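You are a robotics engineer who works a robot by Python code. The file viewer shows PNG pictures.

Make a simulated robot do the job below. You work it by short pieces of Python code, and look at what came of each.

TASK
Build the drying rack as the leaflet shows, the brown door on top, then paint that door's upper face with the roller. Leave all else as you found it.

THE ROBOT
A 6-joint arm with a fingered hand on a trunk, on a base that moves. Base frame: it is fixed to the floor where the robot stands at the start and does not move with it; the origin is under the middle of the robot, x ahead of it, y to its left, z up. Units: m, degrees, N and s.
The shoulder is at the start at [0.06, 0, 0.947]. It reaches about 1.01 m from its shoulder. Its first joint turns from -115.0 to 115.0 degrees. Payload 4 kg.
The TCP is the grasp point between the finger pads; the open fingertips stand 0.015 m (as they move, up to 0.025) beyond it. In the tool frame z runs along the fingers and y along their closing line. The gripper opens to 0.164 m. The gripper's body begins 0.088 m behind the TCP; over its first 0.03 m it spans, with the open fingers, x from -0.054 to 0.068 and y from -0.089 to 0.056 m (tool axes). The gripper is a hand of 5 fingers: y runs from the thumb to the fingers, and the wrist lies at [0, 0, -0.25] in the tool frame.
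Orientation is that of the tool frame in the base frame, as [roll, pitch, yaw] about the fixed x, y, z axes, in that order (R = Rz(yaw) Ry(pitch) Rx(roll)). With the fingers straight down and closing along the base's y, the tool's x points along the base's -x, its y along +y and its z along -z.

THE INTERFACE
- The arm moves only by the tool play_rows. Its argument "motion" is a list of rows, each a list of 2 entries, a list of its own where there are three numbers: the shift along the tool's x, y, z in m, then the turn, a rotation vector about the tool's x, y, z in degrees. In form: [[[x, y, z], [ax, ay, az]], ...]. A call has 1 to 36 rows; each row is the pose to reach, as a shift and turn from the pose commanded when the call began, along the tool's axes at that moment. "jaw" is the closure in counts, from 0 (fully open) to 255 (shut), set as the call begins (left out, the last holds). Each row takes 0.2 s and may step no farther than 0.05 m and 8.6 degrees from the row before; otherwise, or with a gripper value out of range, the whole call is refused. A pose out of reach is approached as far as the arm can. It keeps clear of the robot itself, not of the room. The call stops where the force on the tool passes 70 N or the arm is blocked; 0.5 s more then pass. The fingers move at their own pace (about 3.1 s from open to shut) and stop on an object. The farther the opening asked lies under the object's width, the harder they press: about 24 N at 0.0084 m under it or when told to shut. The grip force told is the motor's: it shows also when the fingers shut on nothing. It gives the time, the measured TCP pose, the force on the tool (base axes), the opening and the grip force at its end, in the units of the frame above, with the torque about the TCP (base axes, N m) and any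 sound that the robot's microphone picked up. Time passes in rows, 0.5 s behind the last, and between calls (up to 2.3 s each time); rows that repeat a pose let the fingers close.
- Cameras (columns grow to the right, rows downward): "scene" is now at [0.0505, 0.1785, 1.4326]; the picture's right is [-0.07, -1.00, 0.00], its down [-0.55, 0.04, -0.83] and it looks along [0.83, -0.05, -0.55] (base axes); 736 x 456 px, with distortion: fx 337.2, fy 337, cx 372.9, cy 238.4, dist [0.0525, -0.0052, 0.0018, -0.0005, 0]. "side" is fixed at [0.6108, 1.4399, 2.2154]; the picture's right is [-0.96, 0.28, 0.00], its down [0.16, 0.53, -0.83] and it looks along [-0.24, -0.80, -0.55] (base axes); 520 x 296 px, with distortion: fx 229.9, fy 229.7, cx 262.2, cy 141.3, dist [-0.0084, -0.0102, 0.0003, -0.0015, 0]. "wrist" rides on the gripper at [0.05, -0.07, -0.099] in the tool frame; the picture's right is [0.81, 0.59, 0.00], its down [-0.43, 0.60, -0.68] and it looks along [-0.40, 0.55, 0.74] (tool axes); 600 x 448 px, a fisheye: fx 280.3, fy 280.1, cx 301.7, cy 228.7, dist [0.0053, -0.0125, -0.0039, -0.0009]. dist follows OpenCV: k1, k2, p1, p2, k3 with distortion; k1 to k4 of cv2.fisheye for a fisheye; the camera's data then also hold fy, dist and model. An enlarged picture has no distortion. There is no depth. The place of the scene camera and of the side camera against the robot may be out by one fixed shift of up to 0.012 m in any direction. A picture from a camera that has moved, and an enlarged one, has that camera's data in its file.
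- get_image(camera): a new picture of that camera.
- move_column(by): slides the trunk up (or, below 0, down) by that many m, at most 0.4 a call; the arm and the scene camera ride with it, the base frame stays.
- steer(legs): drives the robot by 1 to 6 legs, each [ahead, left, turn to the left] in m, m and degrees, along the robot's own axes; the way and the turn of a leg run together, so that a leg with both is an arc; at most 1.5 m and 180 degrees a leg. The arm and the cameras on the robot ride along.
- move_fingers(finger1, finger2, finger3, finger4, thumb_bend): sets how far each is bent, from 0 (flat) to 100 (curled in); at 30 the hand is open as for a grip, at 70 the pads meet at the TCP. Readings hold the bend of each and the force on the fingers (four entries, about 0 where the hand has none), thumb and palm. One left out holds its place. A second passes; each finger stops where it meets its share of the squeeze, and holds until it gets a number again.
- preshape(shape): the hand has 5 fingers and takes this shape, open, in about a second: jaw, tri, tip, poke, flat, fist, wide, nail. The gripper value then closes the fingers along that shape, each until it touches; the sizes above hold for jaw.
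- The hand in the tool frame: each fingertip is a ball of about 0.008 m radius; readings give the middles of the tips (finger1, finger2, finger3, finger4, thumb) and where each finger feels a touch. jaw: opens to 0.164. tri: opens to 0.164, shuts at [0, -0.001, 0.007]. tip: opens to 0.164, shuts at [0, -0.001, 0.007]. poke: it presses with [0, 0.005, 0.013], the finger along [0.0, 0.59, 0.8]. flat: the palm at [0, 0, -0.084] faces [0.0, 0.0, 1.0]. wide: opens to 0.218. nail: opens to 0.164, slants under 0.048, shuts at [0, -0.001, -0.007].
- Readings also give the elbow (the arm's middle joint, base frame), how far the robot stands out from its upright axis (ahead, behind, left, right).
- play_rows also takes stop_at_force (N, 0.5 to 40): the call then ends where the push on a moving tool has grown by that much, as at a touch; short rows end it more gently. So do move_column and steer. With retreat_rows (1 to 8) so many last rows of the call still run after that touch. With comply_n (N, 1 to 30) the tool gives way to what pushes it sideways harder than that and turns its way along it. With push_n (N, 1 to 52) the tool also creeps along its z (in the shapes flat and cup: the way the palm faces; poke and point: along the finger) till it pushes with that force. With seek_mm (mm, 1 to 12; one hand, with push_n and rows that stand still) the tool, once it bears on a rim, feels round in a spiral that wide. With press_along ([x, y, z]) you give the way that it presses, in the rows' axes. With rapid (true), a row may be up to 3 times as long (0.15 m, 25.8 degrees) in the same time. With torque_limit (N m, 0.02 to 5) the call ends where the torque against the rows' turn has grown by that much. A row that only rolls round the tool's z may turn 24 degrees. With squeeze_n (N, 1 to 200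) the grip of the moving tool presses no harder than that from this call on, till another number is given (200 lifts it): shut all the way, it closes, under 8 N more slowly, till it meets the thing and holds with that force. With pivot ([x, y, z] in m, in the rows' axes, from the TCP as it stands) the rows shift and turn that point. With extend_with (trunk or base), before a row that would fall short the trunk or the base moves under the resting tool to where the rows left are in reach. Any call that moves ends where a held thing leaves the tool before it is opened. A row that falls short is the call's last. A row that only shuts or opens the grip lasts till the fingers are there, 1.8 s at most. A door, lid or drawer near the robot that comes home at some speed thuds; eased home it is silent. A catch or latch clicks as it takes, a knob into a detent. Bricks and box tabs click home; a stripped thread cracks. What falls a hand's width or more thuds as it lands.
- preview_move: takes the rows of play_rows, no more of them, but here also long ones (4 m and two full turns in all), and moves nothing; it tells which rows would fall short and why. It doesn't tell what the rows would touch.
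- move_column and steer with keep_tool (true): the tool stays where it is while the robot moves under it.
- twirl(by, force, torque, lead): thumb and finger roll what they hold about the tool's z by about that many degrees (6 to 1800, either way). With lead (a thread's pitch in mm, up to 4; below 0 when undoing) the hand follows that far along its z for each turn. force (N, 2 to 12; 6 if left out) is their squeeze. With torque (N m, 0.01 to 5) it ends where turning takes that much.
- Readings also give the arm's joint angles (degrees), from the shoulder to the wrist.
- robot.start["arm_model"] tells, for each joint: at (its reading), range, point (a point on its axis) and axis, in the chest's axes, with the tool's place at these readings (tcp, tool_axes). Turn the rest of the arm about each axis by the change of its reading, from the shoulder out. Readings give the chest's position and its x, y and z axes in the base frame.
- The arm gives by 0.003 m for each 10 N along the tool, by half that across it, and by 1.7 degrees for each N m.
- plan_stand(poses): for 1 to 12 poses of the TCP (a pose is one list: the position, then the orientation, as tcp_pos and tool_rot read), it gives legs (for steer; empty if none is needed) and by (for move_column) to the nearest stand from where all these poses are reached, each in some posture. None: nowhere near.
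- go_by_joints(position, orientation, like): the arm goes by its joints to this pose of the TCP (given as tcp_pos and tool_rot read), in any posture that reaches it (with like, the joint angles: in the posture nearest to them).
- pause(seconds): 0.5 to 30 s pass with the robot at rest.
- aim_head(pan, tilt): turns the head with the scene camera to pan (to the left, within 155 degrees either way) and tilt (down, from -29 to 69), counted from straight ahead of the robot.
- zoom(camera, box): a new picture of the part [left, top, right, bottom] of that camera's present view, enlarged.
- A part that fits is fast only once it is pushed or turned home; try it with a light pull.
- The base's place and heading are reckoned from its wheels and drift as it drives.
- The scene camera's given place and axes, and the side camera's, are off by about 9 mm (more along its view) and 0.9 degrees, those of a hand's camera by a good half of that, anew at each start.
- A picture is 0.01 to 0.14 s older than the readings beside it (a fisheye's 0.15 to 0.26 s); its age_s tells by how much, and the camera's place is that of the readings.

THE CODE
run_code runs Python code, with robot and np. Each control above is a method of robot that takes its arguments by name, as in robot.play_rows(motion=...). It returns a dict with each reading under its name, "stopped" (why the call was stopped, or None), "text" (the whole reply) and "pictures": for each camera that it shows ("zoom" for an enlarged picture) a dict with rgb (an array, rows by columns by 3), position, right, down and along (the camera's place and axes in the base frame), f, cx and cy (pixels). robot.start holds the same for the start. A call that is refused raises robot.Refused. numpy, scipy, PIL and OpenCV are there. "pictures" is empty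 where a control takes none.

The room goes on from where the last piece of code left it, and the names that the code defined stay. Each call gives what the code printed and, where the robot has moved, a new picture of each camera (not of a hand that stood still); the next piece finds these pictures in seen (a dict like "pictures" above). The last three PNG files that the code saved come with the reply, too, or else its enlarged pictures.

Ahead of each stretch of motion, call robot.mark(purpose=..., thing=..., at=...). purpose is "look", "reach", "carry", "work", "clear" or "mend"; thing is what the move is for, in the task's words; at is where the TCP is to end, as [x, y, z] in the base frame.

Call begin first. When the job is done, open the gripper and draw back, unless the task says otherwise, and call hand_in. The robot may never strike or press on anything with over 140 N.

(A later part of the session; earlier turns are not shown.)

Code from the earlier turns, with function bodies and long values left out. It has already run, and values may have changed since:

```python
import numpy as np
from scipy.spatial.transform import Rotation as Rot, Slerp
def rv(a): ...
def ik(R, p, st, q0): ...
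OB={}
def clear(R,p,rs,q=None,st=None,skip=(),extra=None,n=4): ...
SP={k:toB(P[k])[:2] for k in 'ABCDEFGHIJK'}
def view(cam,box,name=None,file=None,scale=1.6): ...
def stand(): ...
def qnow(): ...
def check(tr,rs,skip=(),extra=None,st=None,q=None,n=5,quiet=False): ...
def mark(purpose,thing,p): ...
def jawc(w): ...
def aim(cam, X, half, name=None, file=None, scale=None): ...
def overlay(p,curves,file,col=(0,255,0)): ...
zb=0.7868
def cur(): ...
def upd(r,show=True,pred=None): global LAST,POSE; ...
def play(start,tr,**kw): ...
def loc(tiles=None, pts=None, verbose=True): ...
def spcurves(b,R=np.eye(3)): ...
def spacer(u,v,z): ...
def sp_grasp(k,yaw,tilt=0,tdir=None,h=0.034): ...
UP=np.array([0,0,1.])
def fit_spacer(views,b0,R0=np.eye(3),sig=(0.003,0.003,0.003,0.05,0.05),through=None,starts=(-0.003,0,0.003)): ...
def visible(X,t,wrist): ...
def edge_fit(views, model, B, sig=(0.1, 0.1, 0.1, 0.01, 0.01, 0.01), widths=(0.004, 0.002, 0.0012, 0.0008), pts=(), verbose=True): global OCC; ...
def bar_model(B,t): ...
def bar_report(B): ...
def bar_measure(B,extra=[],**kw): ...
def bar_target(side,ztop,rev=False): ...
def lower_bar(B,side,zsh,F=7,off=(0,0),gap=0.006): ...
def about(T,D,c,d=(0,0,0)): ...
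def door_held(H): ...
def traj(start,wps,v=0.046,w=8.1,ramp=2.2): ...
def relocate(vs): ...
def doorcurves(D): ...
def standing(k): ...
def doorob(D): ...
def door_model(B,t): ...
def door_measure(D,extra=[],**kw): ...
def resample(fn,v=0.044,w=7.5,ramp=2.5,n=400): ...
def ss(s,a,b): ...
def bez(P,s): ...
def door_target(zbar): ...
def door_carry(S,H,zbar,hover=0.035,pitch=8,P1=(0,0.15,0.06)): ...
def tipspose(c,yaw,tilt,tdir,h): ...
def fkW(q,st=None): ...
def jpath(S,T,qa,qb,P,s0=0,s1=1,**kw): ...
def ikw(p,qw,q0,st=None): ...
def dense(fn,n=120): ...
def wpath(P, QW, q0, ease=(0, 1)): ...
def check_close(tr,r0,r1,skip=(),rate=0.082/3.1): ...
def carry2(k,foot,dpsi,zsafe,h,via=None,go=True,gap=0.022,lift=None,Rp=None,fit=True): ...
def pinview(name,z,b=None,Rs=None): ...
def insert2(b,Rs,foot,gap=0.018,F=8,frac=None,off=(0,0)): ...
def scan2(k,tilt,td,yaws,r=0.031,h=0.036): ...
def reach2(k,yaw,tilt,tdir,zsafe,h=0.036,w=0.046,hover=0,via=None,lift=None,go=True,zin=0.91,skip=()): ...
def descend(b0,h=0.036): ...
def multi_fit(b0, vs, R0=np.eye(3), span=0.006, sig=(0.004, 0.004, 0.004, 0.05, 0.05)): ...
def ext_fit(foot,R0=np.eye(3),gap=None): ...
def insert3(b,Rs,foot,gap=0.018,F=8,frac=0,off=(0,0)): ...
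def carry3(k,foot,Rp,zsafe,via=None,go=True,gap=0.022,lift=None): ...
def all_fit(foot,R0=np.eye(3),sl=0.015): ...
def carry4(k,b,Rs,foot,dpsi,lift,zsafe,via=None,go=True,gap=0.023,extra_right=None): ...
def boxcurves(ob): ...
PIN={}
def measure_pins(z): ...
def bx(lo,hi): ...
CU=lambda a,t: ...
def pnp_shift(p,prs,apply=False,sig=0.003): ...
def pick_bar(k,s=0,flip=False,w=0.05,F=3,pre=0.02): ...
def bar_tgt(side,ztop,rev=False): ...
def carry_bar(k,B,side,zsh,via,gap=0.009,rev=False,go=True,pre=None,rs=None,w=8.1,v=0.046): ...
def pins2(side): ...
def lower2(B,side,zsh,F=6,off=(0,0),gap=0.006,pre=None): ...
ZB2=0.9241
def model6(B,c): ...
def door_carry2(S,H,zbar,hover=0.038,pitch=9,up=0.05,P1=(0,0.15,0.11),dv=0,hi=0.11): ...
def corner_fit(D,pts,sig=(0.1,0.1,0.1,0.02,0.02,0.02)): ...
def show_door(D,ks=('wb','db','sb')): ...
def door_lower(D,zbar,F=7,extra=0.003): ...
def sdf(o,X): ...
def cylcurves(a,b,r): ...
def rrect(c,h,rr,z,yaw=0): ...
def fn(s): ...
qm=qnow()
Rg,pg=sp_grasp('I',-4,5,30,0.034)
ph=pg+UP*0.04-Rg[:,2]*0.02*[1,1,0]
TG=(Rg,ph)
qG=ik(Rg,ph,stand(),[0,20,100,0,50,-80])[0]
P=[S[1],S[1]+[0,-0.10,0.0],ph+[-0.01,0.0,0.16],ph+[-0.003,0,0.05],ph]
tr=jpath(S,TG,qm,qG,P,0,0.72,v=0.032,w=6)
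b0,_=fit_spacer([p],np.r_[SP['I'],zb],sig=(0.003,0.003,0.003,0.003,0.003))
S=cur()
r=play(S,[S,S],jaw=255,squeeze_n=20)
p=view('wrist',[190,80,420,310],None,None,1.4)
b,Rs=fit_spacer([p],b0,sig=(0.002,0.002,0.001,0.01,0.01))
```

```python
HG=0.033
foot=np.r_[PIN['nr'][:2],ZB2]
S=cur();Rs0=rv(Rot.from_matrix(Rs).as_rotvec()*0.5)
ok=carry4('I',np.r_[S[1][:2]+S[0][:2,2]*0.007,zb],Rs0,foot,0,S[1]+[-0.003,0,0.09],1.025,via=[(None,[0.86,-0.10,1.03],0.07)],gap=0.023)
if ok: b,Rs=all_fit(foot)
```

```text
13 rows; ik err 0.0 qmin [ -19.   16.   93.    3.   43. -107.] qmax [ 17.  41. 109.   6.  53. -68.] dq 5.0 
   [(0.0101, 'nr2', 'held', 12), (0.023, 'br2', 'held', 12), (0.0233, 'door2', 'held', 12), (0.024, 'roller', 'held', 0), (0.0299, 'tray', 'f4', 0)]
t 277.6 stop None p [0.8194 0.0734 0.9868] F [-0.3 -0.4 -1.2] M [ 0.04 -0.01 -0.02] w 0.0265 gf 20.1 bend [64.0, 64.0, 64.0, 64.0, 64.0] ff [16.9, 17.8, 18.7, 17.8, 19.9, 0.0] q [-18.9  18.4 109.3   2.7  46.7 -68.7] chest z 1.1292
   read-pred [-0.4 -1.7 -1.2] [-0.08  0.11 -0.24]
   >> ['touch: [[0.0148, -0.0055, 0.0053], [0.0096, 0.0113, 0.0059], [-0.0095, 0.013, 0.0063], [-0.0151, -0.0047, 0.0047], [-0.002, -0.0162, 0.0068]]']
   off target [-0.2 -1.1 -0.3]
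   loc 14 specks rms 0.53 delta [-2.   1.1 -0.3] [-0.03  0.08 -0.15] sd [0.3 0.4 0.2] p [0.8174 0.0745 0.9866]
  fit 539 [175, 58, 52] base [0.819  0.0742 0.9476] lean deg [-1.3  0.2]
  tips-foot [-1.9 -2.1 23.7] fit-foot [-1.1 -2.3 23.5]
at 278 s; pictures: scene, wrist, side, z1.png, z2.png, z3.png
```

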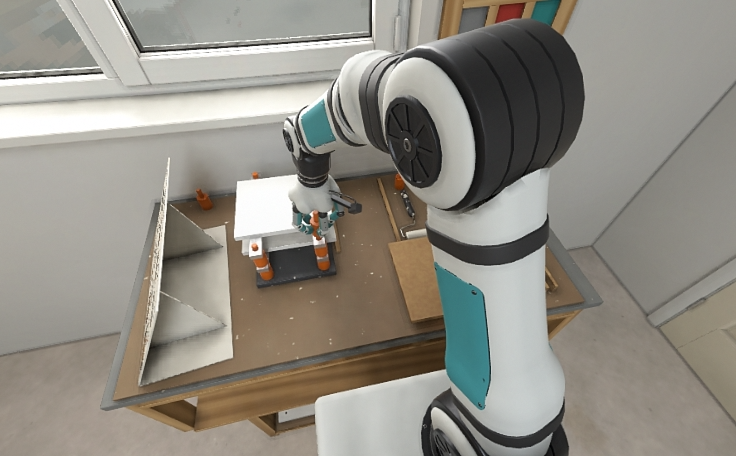

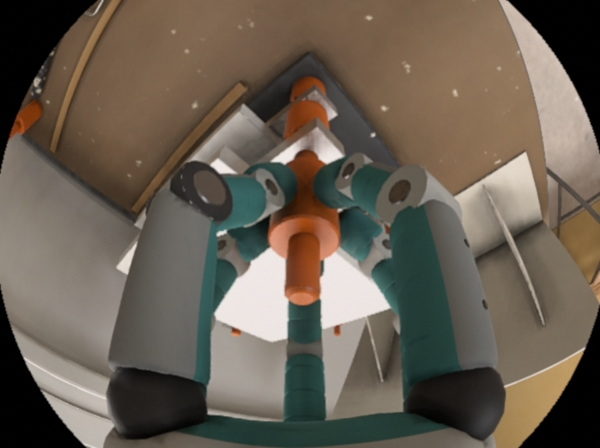

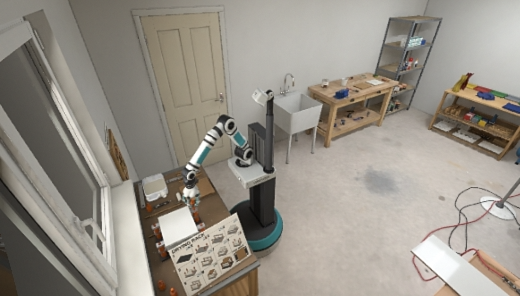

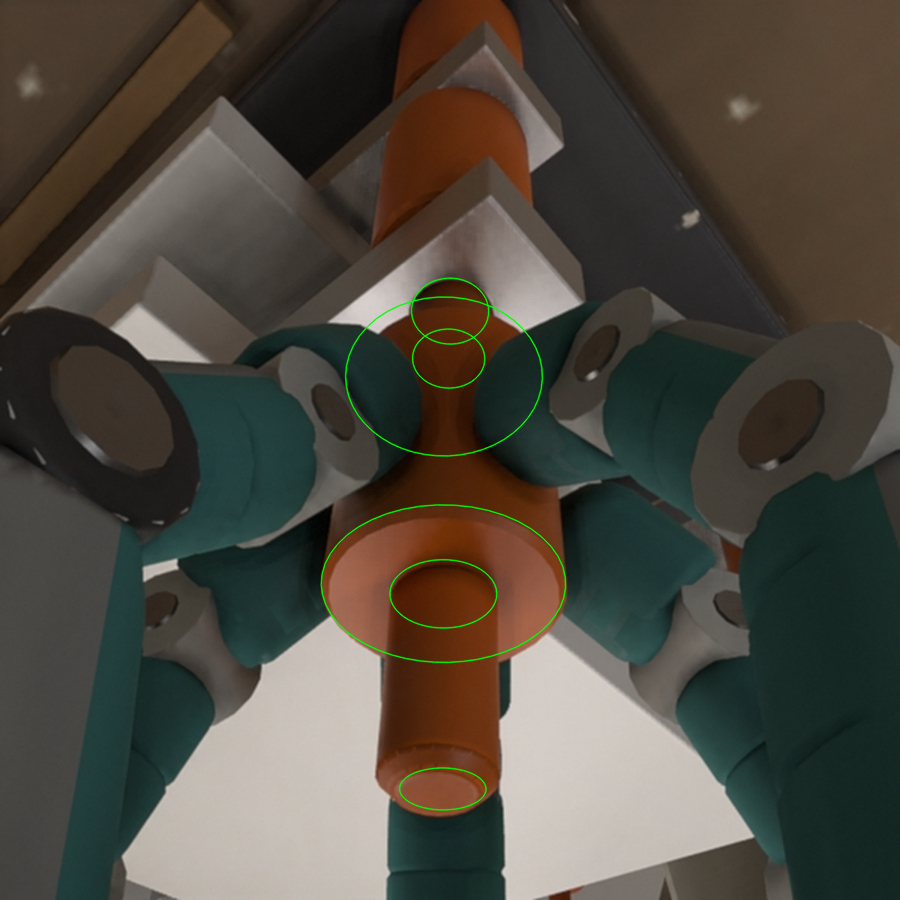

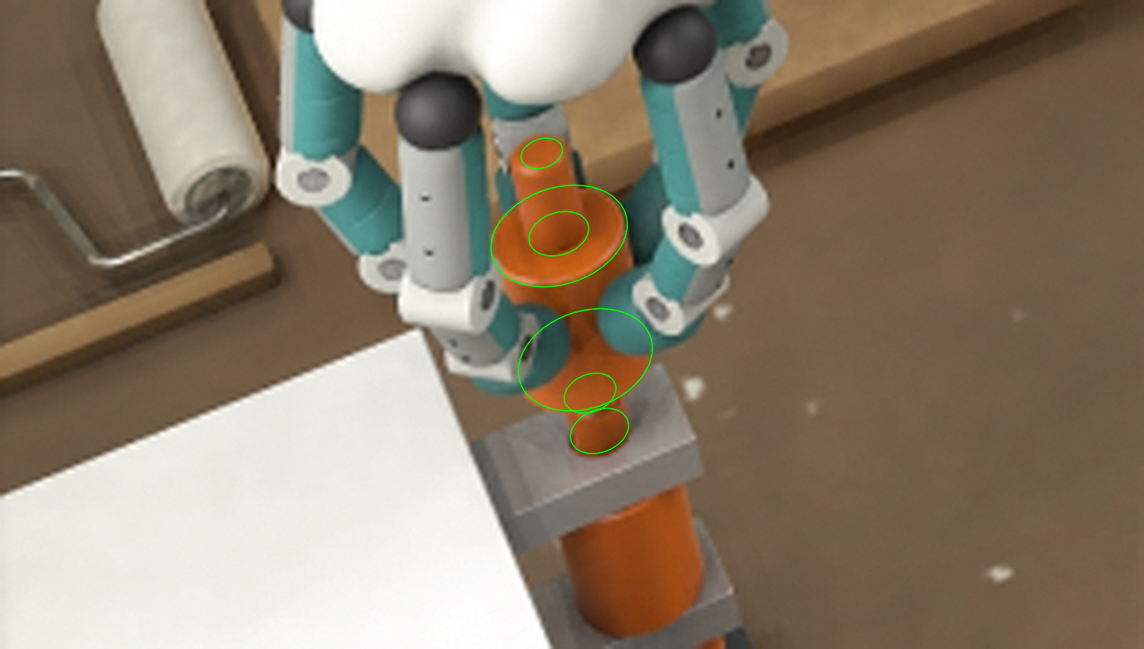

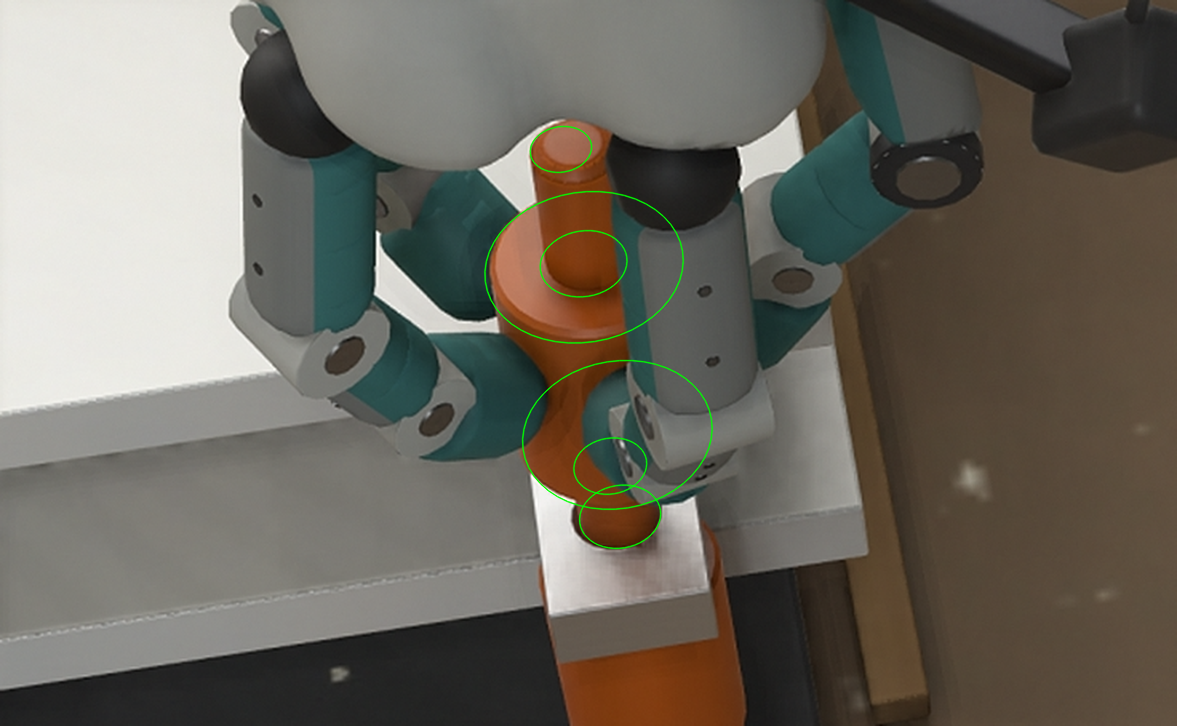

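```python
insert3(b,Rs,foot)
X=foot+UP*0.03;cs=spcurves(foot)
overlay(aim('side',X,0.15),cs,'z2.png');overlay(aim('scene',X,0.1),cs,'z3.png')
```

```text
t 280.3 stop stopped in row 10: the force on the tool changed by as much as was asked; the commanded pose now lies on the row's line, as far along as the tool got p [0.821  0.0763 0.9637] F [-1.  -1.5  0.8] M [-0.03  0.04 -0.03] w 0.0268 gf 19.4 bend [64.0, 64.0, 64.0, 64.0, 63.0] ff [18.1, 18.5, 19.2, 17.6, 21.7, 0.0] q [-19.2  20.8 109.6   2.7  44.2 -68.4] chest z 1.1291
   >> ['touch: [[0.0153, -0.0048, 0.0061], [0.0089, 0.0123, 0.0058], [-0.0106, 0.0124, 0.0068], [-0.0146, -0.0047, 0.0046], [-0.0009, -0.0167, 0.0068]]', "stopped in row 10: the force on the tool changed by as much as was asked; the commanded pose now lies on the row's line, as far along as the tool got"]
   off target [ 2.5 -0.4  4.5]
   loc 13 specks rms 0.48 delta [-1.5  0.1  0.5] [-0.02  0.04 -0.09] sd [0.3 0.3 0.2] p [0.8195 0.0764 0.9641]
   above seat mm [ 1.  -0.3  1. ]
at 280 s; pictures: scene, wrist, side, z2.png, z3.png
```

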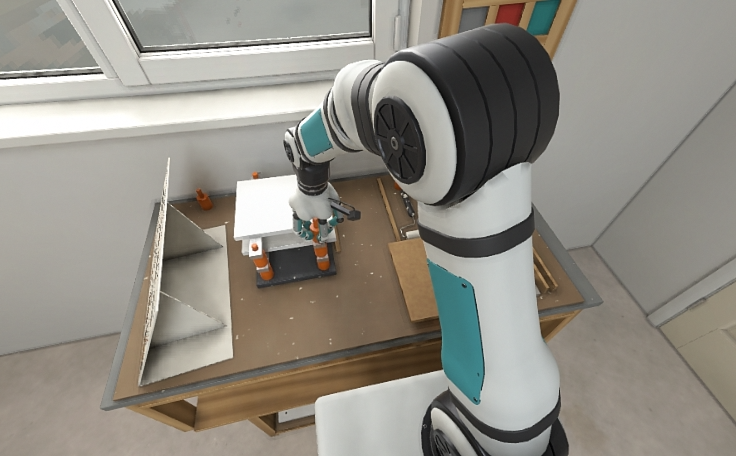

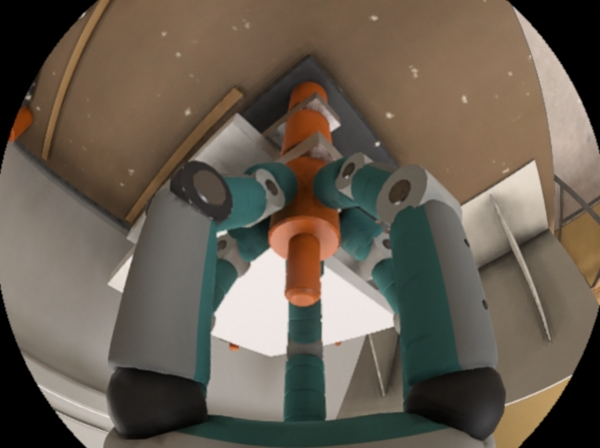

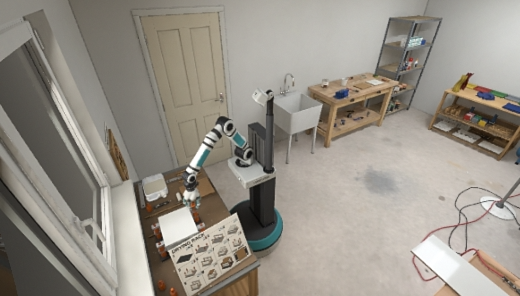

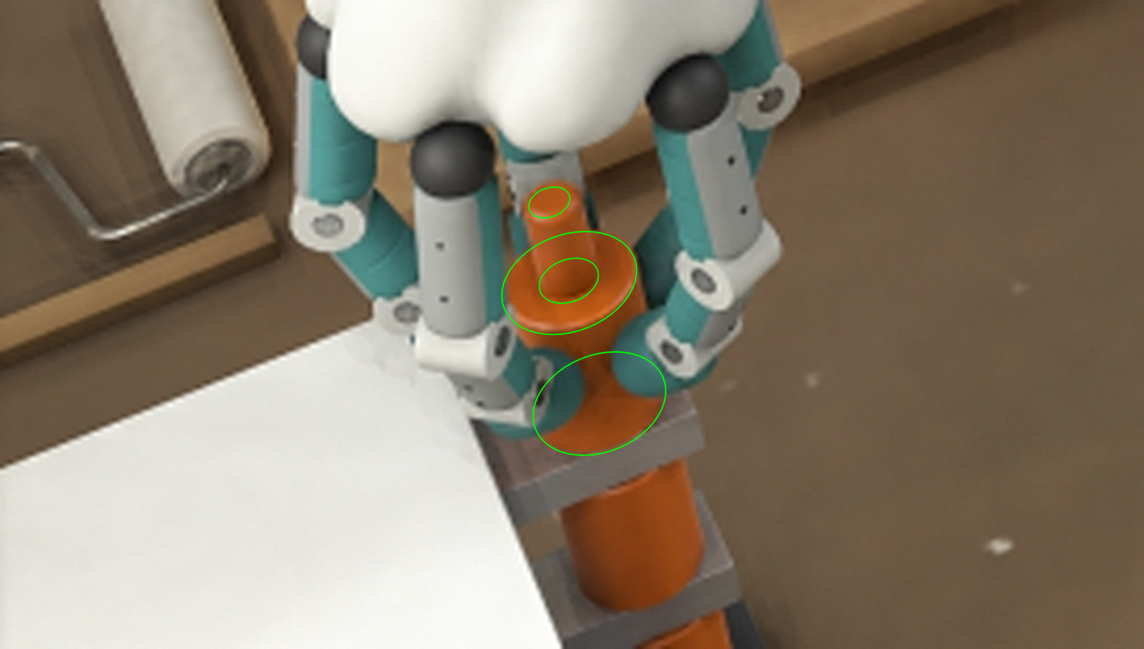

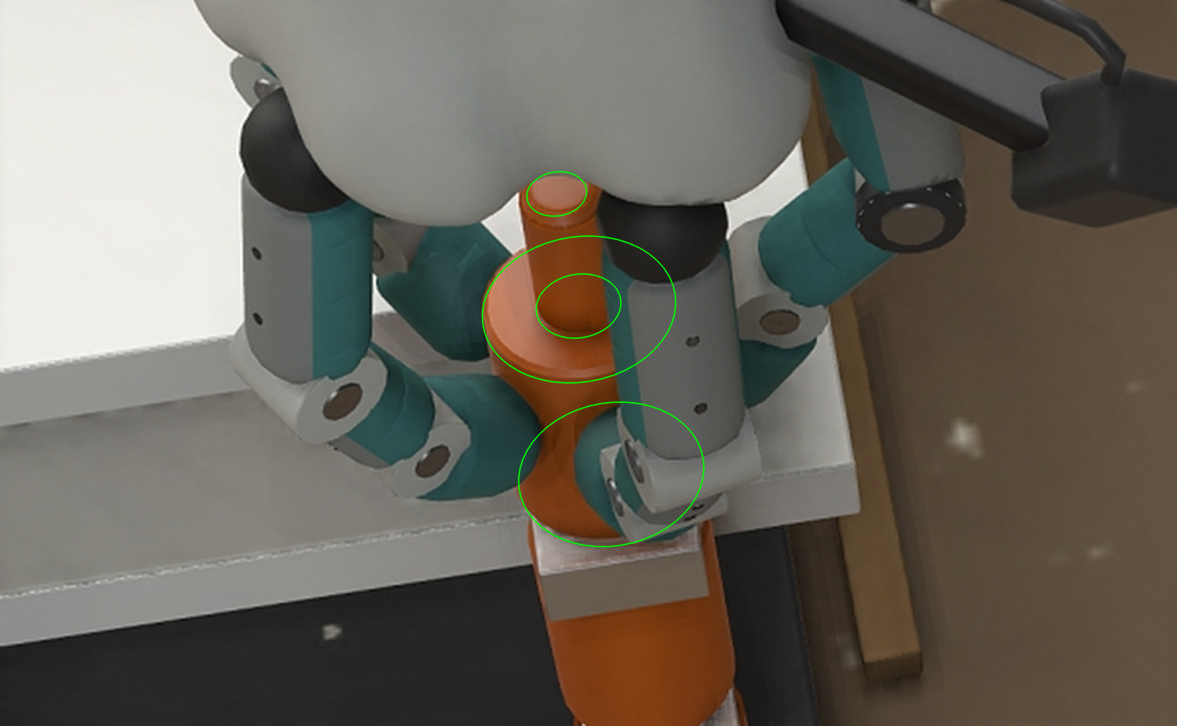

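```python
OB['nr3']=spacer(foot[0],foot[1],ZB2)
print(OB['nr3'])
footF=np.r_[PIN['fr'][:2],ZB2]
for tilt,td in [(8,0),(10,0),(12,0),(12,10),(10,10)]:
    for yaw in [-60,-48,-30,-10,24]:
        Rg,pg=sp_grasp('B',yaw,tilt,td,0.033);q,e=ik(Rg,pg,stand(),qnow())
        Rf,pf=tipspose(footF,yaw+5,tilt,td+5,0.033);qf,ef=ik(Rf,pf+UP*0.04,stand(),qnow())
        print(tilt,td,yaw,clear(Rg,pg,0.031,q,stand(),skip=('B','bench'))[:2],round(e,3),q.round(0)[2],'|',clear(Rf,pf,0.031,qf,stand())[:2],round(ef,3),qf.round(0)[2])
```

```text
('u', [('c', array([0.8201, 0.0765]), 0.016, 0.9241, 0.9691000000000001), ('c', array([0.8201, 0.0765]), 0.007, 0.9691000000000001, 0.9971)])
8 0 -60 [(0.0049, 'roller', 't5'), (0.0154, 'tray', 'f4')] 0.0 37.0 | [(0.005, 'door2', 't5'), (0.0095, 'sill', 'f3')] 0.0 35.0
8 0 -48 [(0.0098, 'roller', 't5'), (0.0172, 'tray', 'f5')] 0.0 37.0 | [(0.0045, 'door2', 't1'), (0.0103, 'sill', 'f3')] 0.0 35.0
8 0 -30 [(0.0031, 'roller', 't1'), (0.0107, 'tray', 'f5')] 0.0 37.0 | [(0.0039, 'door2', 't1'), (0.0155, 'sill', 'f3')] 0.0 35.0
8 0 -10 [(0.0, 'roller', 't1'), (0.0088, 'tray', 'f5')] 0.0 37.0 | [(0.0038, 'door2', 't1'), (0.0134, 'sill', 'f4')] 0.0 35.0
8 0 24 [(0.0098, 'roller', 't1'), (0.0172, 'tray', 'f1')] 0.0 37.0 | [(0.0045, 'door2', 't2'), (0.0103, 'sill', 'f4')] 0.0 35.0
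10 0 -60 [(0.0043, 'roller', 't5'), (0.0153, 'tray', 'f4')] 0.0 43.0 | [(0.0042, 'door2', 't5'), (0.0119, 'sill', 'f3')] 0.0 41.0
10 0 -48 [(0.0093, 'roller', 't5'), (0.0168, 'tray', 'f5')] 0.0 43.0 | [(0.0036, 'door2', 't1'), (0.0127, 'sill', 'f3')] 0.0 41.0
10 0 -30 [(0.0023, 'roller', 't1'), (0.0102, 'tray', 'f5')] 0.0 43.0 | [(0.0029, 'door2', 't1'), (0.0177, 'sill', 'f3')] 0.0 41.0
10 0 -10 [(-0.0009, 'roller', 't1'), (0.0086, 'tray', 'f5')] 0.0 43.0 | [(0.0028, 'door2', 't1'), (0.0158, 'sill', 'f4')] 0.0 41.0
10 0 24 [(0.0093, 'roller', 't1'), (0.0168, 'tray', 'f1')] 0.0 43.0 | [(0.0036, 'door2', 't2'), (0.0127, 'sill', 'f4')] 0.0 41.0
12 0 -60 [(0.0037, 'roller', 't5'), (0.0151, 'tray', 'f4')] 0.0 47.0 | [(0.0034, 'door2', 't5'), (0.0134, 'sill', 'f3')] 0.0 46.0
12 0 -48 [(0.009, 'roller', 't5'), (0.0161, 'tray', 'f5')] 0.0 47.0 | [(0.0027, 'door2', 't1'), (0.0142, 'sill', 'f3')] 0.0 46.0
12 0 -30 [(0.0016, 'roller', 't1'), (0.0097, 'tray', 'f5')] 0.0 47.0 | [(0.0018, 'door2', 't1'), (0.0174, 'br2', 't1')] 0.0 46.0
12 0 -10 [(-0.0017, 'roller', 't1'), (0.0083, 'tray', 'f5')] 0.0 47.0 | [(0.0017, 'door2', 't1'), (0.0173, 'br2', 't1')] 0.0 46.0
12 0 24 [(0.009, 'roller', 't1'), (0.0161, 'tray', 'f1')] 0.0 47.0 | [(0.0027, 'door2', 't2'), (0.0142, 'sill', 'f4')] 0.0 46.0
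12 10 -60 [(0.0033, 'roller', 't5'), (0.0144, 'tray', 'f4')] 0.0 46.0 | [(0.003, 'door2', 't5'), (0.0132, 'sill', 'f3')] 0.0 46.0
12 10 -48 [(0.0085, 'roller', 't5'), (0.0149, 'tray', 'f5')] 0.0 46.0 | [(0.0033, 'door2', 't1'), (0.0138, 'sill', 'f3')] 0.0 46.0
12 10 -30 [(0.0019, 'roller', 't1'), (0.0087, 'tray', 'f5')] 0.0 46.0 | [(0.0022, 'door2', 't1'), (0.0177, 'br2', 't1')] 0.0 46.0
12 10 -10 [(-0.0018, 'roller', 't1'), (0.0069, 'tray', 'f5')] 0.0 46.0 | [(0.0017, 'door2', 't1'), (0.0173, 'br2', 't1')] 0.0 46.0
12 10 24 [(0.0085, 'roller', 't1'), (0.0149, 'tray', 'f1')] 0.0 46.0 | [(0.0033, 'door2', 't2'), (0.0138, 'sill', 'f4')] 0.0 46.0
10 10 -60 [(0.0039, 'roller', 't5'), (0.0147, 'tray', 'f4')] 0.0 41.0 | [(0.0038, 'door2', 't5'), (0.0115, 'sill', 'f3')] 0.0 41.0
10 10 -48 [(0.009, 'roller', 't5'), (0.0158, 'tray', 'f5')] 0.0 41.0 | [(0.0041, 'door2', 't1'), (0.0124, 'sill', 'f3')] 0.0 41.0
10 10 -30 [(0.0026, 'roller', 't1'), (0.0093, 'tray', 'f5')] 0.0 41.0 | [(0.0032, 'door2', 't1'), (0.0172, 'sill', 'f3')] 0.0 41.0
10 10 -10 [(-0.0009, 'roller', 't1'), (0.0074, 'tray', 'f5')] 0.0 41.0 | [(0.0027, 'door2', 't1'), (0.0156, 'sill', 'f4')] 0.0 41.0
10 10 24 [(0.009, 'roller', 't1'), (0.0158, 'tray', 'f1')] 0.0 41.0 | [(0.0041, 'door2', 't2'), (0.0124, 'sill', 'f4')] 0.0 41.0
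at 280 s; pictures: none, as the robot has not moved
```

```python
S=cur();mark('clear','spacer',S[1]+UP*0.07)
r=play(S,[(S[0],S[1])]*1,jaw=jawc(0.046))
print(r['grip_width'],r['finger forces'])
S=cur()
b0=reach2('B',-48,8,0,1.03,h=0.034,w=0.046,hover=0.035,lift=S[1]+UP*0.075,via=[(None,[0.93,-0.08,1.02],0.08)],zin=0.91,skip=('nr3',))
```

```text
t 281.6 stop None p [0.8205 0.0765 0.9633] F [0.  0.  0.2] M [-0.01 -0.01  0.  ] w 0.0466 gf 0.0 bend [59.0, 59.0, 59.0, 59.0, 59.0] ff [0.1, 0.1, 0.0, 0.1, 0.0, 0.0] q [-19.2  20.8 109.7   2.8  44.  -68.5] chest z 1.1292
   read-pred [-1.4  0.4 -0.3] [ 0.05 -0.1   0.12]
   >> ['mean force: [-0.21, -0.36, 1.09]']
   off target [ 0.   0.1 -0.5]
0.0466 [0.1, 0.1, 0.0, 0.1, 0.0, 0.0]
18 rows; ik err 0.0 qmin [-19.  16.  40.   1.  44. -84.] qmax [  8.  70. 109.   4.  64. -51.] dq 10.0 
   [(0.0096, 'door2', 't4', 0), (0.0131, 'B', 't3', 17), (0.0163, 'sill', 'body', 14), (0.02, 'nr2', 't1', 0), (0.0221, 'br2', 't1', 0)]
t 286.2 stop None p [ 1.097  -0.2082  0.8624] F [-0.   1.1 -0.1] M [ 0.02  0.   -0.03] w 0.0465 gf 0.0 bend [59.0, 59.0, 59.0, 59.0, 59.0] ff [0.0, 0.1, 0.0, 0.1, 0.1, 0.1] q [  8.1  68.7  42.5   1.4  60.6 -50.9] chest z 1.1309
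   read-pred [ 1.   3.3 -0.4] [0.04 0.03 0.01]
   off target [ 0.9  1.5 -0.2]
   loc 4 specks rms 0.37 delta [-0.5  0.6  0.1] [ 0.07 -0.    0.  ] sd [0.2 0.2 0.4] p [ 1.0965 -0.2076  0.8626]
  fit 664 [308] base [ 1.0986 -0.2103  0.7884] lean deg [ 0.1 -0.1]
   spacer - model [-0.2 -0.7  1.5]
at 286 s; pictures: scene, wrist, side, z1.png
```

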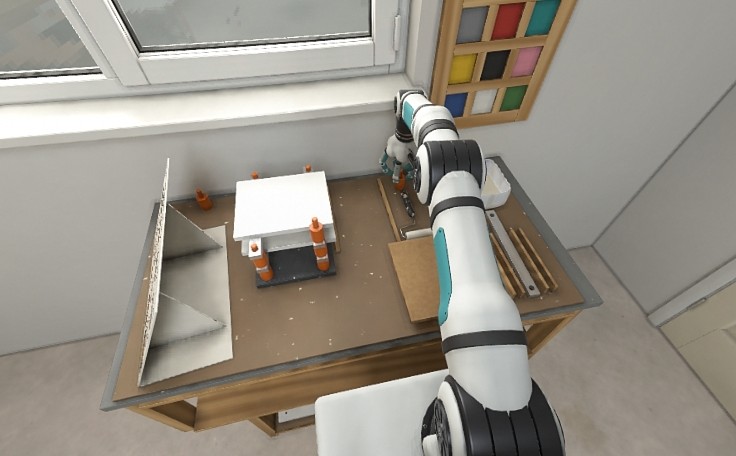

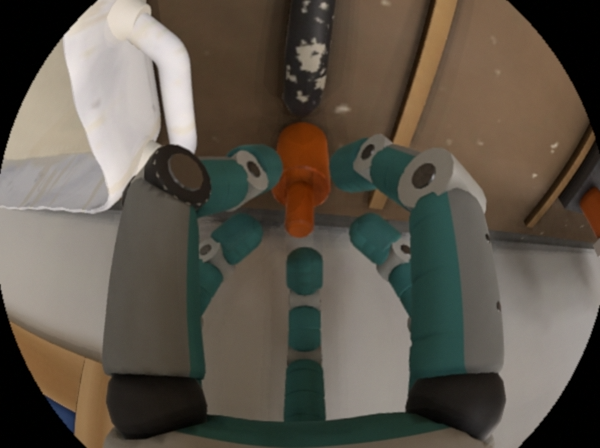

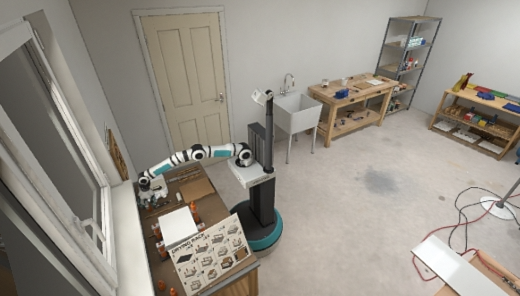

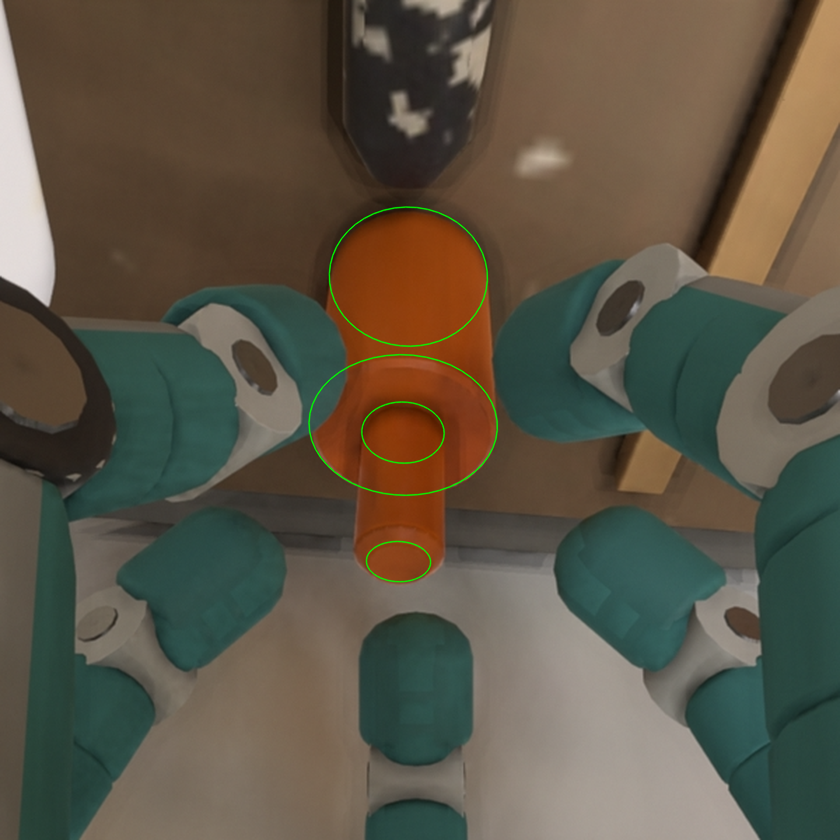

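```python
view('wrist',None,'wB1')
b0[2]=zb;b0[0]+=0.0005
descend(b0,0.034)
S=cur();r=play(S,[S,S],jaw=255,squeeze_n=20);print(r['fingertips'])
loc();view('wrist',None,'wB2')
p=view('wrist',[190,80,420,310],None,None,1.4);b,Rs=fit_spacer([p],b0,sig=(0.002,0.002,0.001,0.01,0.01));overlay(p,spcurves(b,Rs),'z1.png')
```

```text
t 287.4 stop None p [ 1.0992 -0.2113  0.8284] F [ 0.4 -0.7  0.5] M [-0.04  0.    0.02] w 0.0465 gf 0.0 bend [59.0, 59.0, 59.0, 59.0, 59.0] ff [0.0, 0.0, 0.1, 0.0, 0.1, 0.0] q [  8.4  73.1  39.1   1.4  59.6 -51.3] chest z 1.1309
   read-pred [ 1.2 -0.3  2.2] [0.06 0.04 0.01]
   off target [ 0.7 -0.5  0.7]
t 288.9 stop None p [ 1.0994 -0.2114  0.8288] F [-0.8 -0.6 -0.7] M [0.01 0.03 0.  ] w 0.0266 gf 13.8 bend [64.0, 63.0, 63.0, 64.0, 64.0] ff [12.4, 13.5, 12.9, 13.1, 13.6, 0.1] q [  8.4  73.1  39.1   1.4  59.6 -51.3] chest z 1.1309
   read-pred [0.5 0.2 1.4] [0.05 0.06 0.03]
   >> ['mean force: [-0.12, -0.05, 0.23]', 'touch: [[0.0144, -0.0047, 0.0068], [0.0101, 0.0134, 0.0069], [-0.0094, 0.0137, 0.0049], [-0.0149, -0.0046, 0.0057], [0.0003, -0.0148, 0.0062]]']
   off target [ 0.4 -0.2  0.3]
[[0.0196, -0.0064, 0.0063], [0.0133, 0.0177, 0.0069], [-0.0123, 0.0176, 0.0062], [-0.0195, -0.0067, 0.0055], [-0.0006, -0.0199, 0.006]]
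   loc 4 specks rms 0.47 delta [-0.6 -0.1  0.2] [ 0.03 -0.01  0.04] sd [0.2 0.1 0.3] p [ 1.0988 -0.2115  0.829 ]
  fit 571 [331] base [ 1.1011 -0.2106  0.7867] lean deg [1.2 0.2]
at 289 s; pictures: scene, wrist, side, z1.png
```

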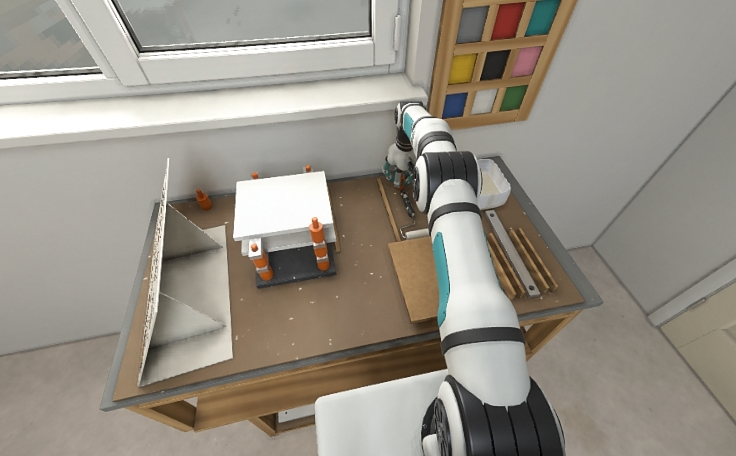

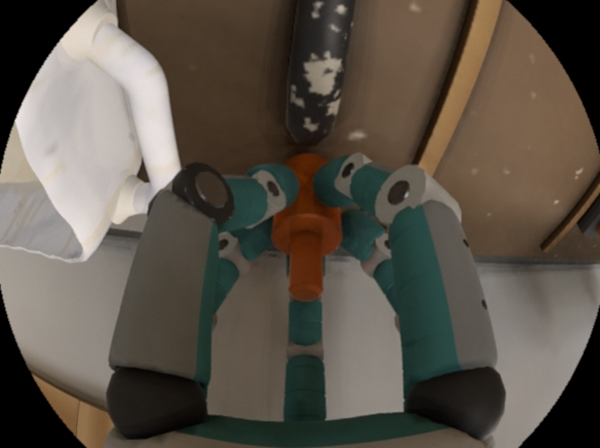

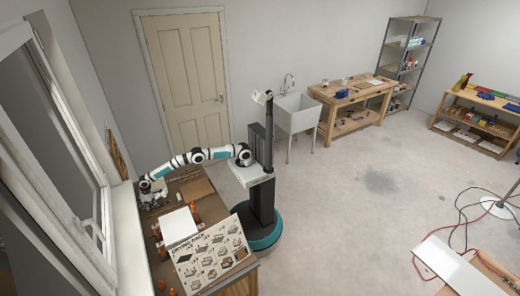

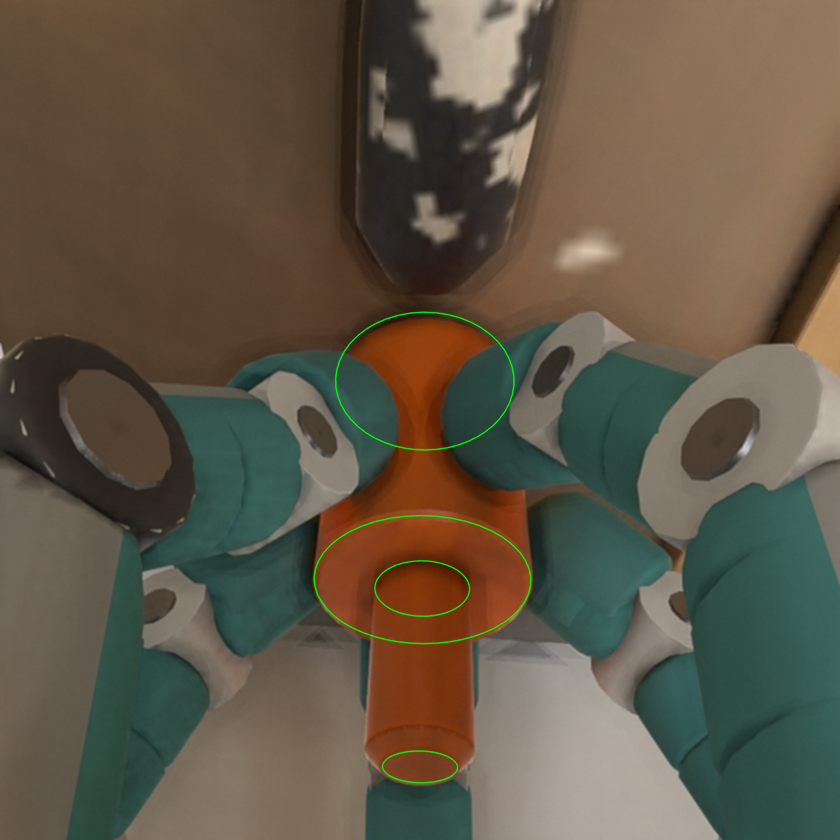

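```python
HG=0.035
foot=footF;S=cur()
bb0=np.r_[S[1][:2]+S[0][:2,2]*0.007,zb]
ok=carry4('B',bb0,np.eye(3),foot,10,S[1]+[-0.018,0,0.09],1.005,via=[(None,[1.055,-0.10,1.005],0.06)],gap=0.023)
if ok: b,Rs=all_fit(foot)
```

```text
11 rows; ik err 0.0 qmin [-14.  49.  39.  -0.  60. -51.] qmax [  8.  67.  58.   1.  72. -38.] dq 6.0 
   [(0.0054, 'sill', 'f3', 9), (0.0102, 'fr2', 'held', 10), (0.0213, 'door2', 'held', 10), (0.023, 'br2', 'held', 10), (0.0287, 'roller', 'held', 0)]
t 291.8 stop None p [1.0783 0.0784 0.9883] F [ 0.1  0.3 -0.4] M [ 0.02  0.04 -0.01] w 0.0267 gf 13.5 bend [64.0, 64.0, 63.0, 64.0, 64.0] ff [11.6, 14.1, 12.9, 13.5, 12.4, 0.0] q [-13.8  59.7  41.   -0.3  71.  -38.5] chest z 1.131
   read-pred [-2.8 -0.6 -1.5] [ 0.05 -0.08  0.24]
   >> ['touch: [[0.0137, -0.0049, 0.0061], [0.0091, 0.0136, 0.0055], [-0.0101, 0.0143, 0.0046], [-0.0152, -0.0051, 0.0064], [-0.0003, -0.014, 0.0058]]']
   off target [-0.8  0.2 -0.7]
   loc 3 specks rms 0.65 delta [-2.5  0.3 -0.5] [-0.01  0.05 -0.06] sd [0.8 0.5 1.1] p [1.0758 0.0788 0.9878]
  fit 577 [144, 29, 123] base [1.0792 0.0807 0.9469] lean deg [-3.5 -0.9]
  tips-foot [-2.1  0.8 23.2] fit-foot [-0.4  2.3 22.8]
at 292 s; pictures: scene, wrist, side, z1.png, z2.png, z3.png
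```

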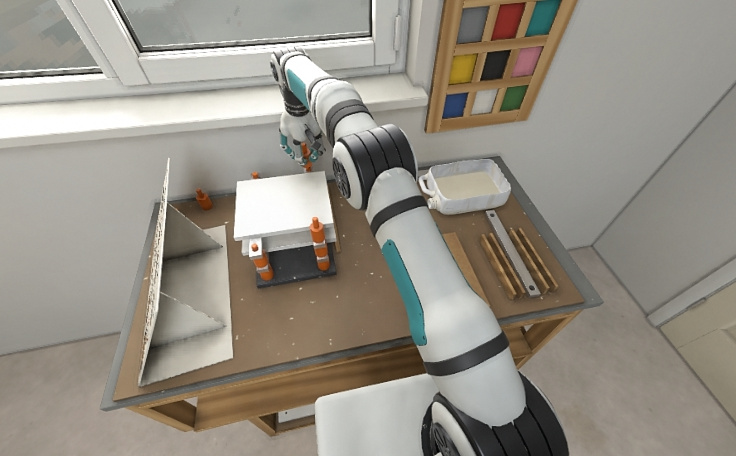

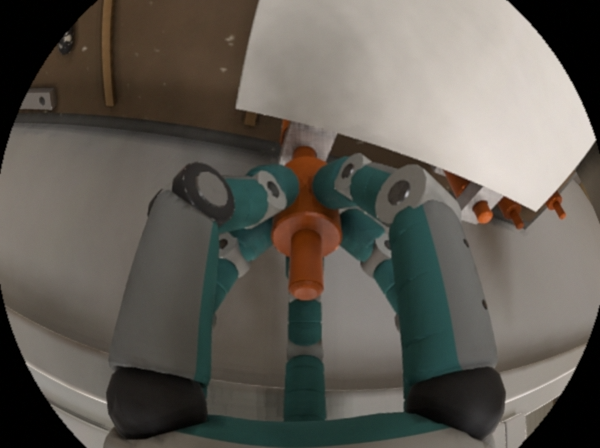

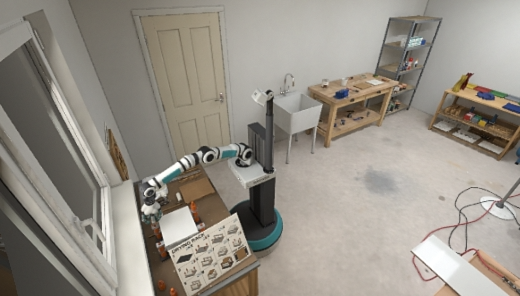

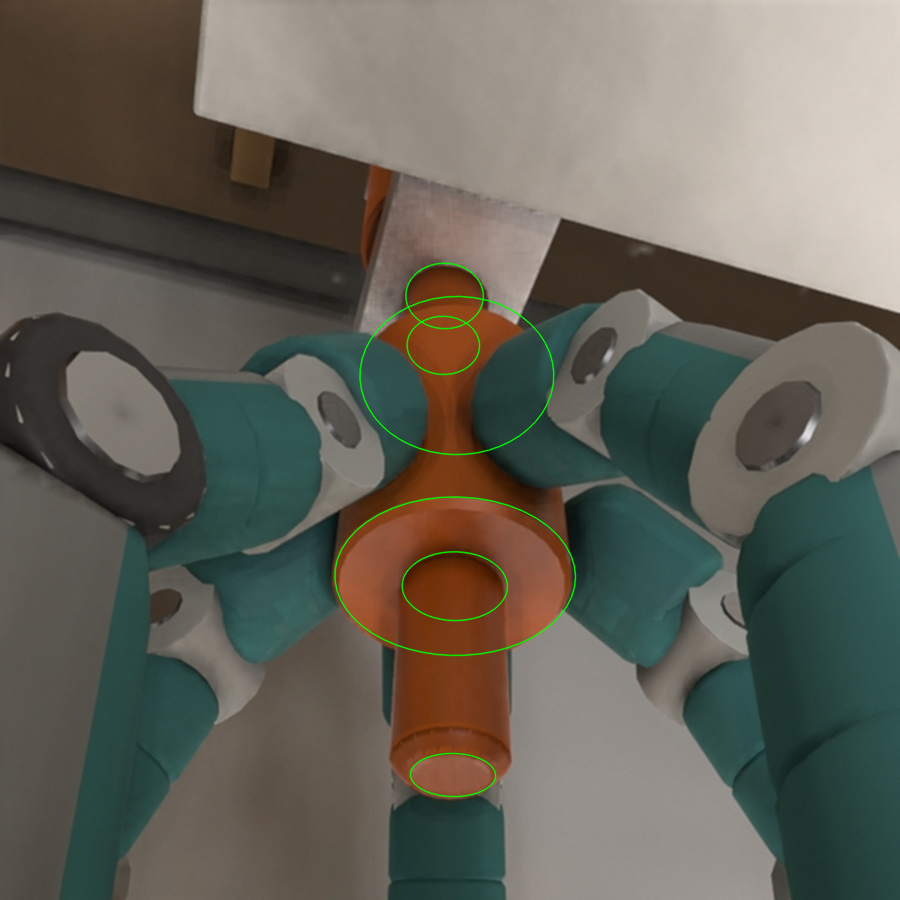

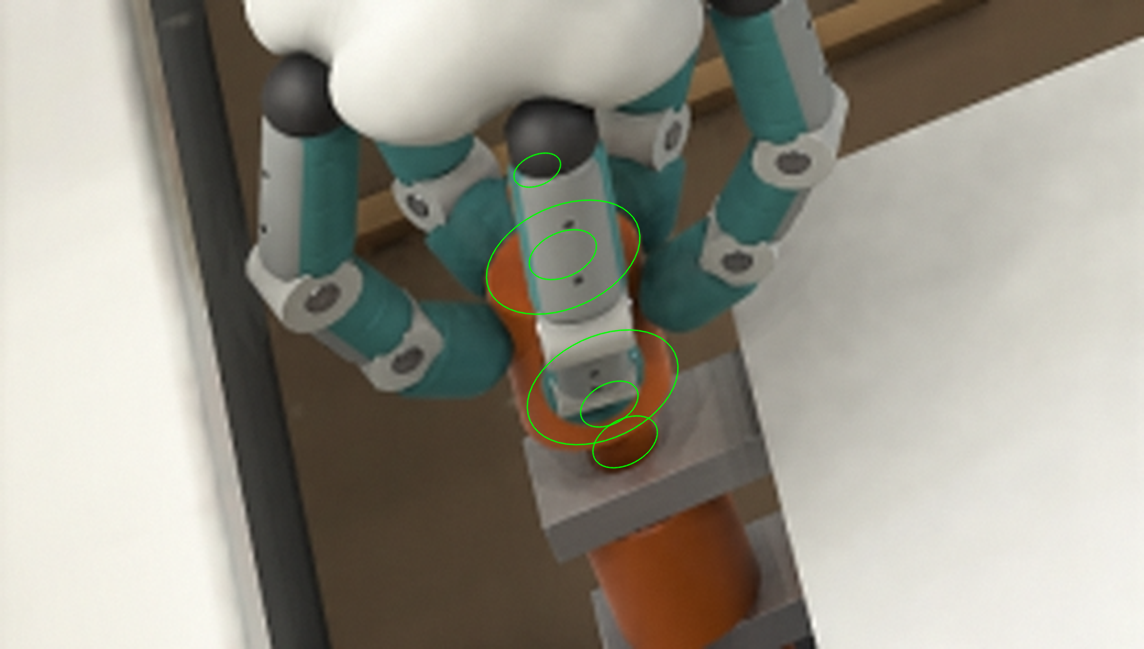

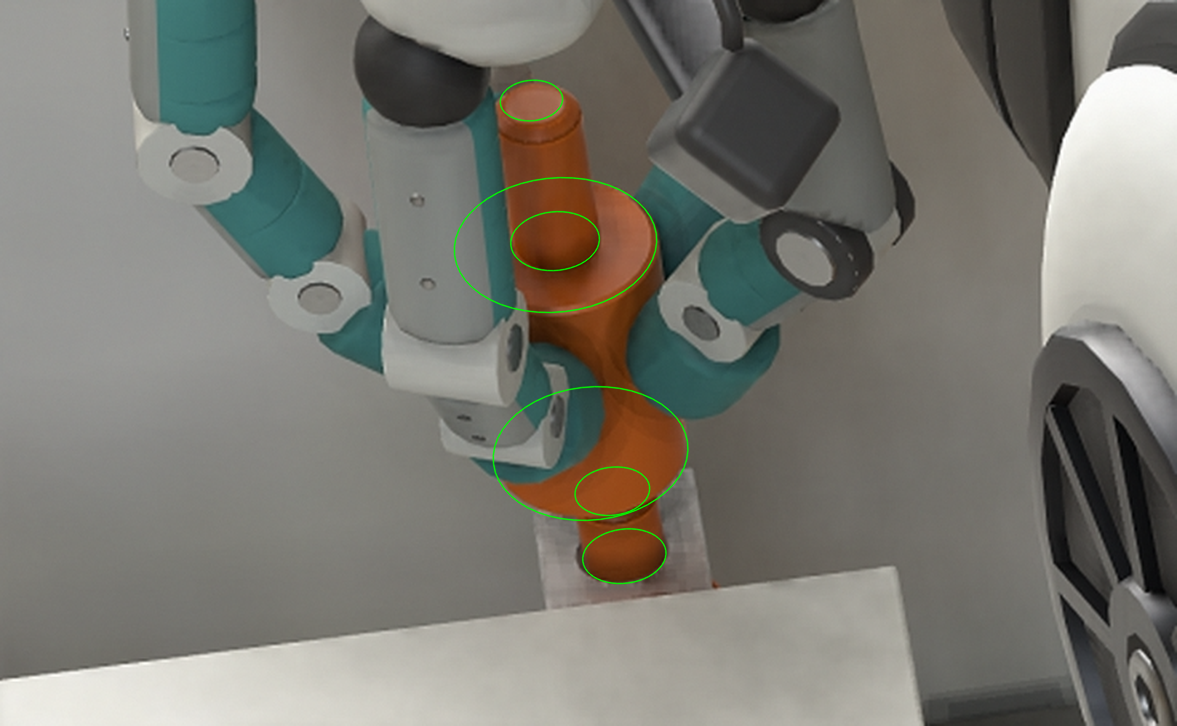

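```python
insert3(b,Rs,foot,off=(0,0.0003))
X=foot+UP*0.03;cs=spcurves(foot)
overlay(aim('side',X,0.15),cs,'z2.png');overlay(aim('scene',X,0.1),cs,'z3.png')
```

```text
t 293.6 stop stopped in row 7: the force on the tool changed by as much as was asked; the commanded pose now lies on the row's line, as far along as the tool got p [1.0787 0.0771 0.9805] F [0.3 1.2 1.3] M [-0.02  0.01  0.03] w 0.0267 gf 20.3 bend [65.0, 64.0, 63.0, 64.0, 64.0] ff [16.5, 19.3, 18.6, 18.2, 17.1, 0.0] q [-13.6  60.1  41.3  -0.2  70.1 -38.7] chest z 1.1309
   >> ['touch: [[0.0136, -0.0038, 0.0054], [0.0094, 0.0137, 0.0058], [-0.0105, 0.0147, 0.0054], [-0.0146, -0.0039, 0.0063], [-0.0006, -0.0138, 0.006]]', "stopped in row 7: the force on the tool changed by as much as was asked; the commanded pose now lies on the row's line, as far along as the tool got"]
   off target [ 2.5  0.3 19.5]
   loc 3 specks rms 0.54 delta [-0.1  0.9 -0.4] [ 0.01  0.01 -0.13] sd [0.7 0.5 1. ] p [1.0786 0.0779 0.9802]
   above seat mm [ 2.4  1.2 15.1]
at 294 s; pictures: scene, wrist, side, z2.png, z3.png
```

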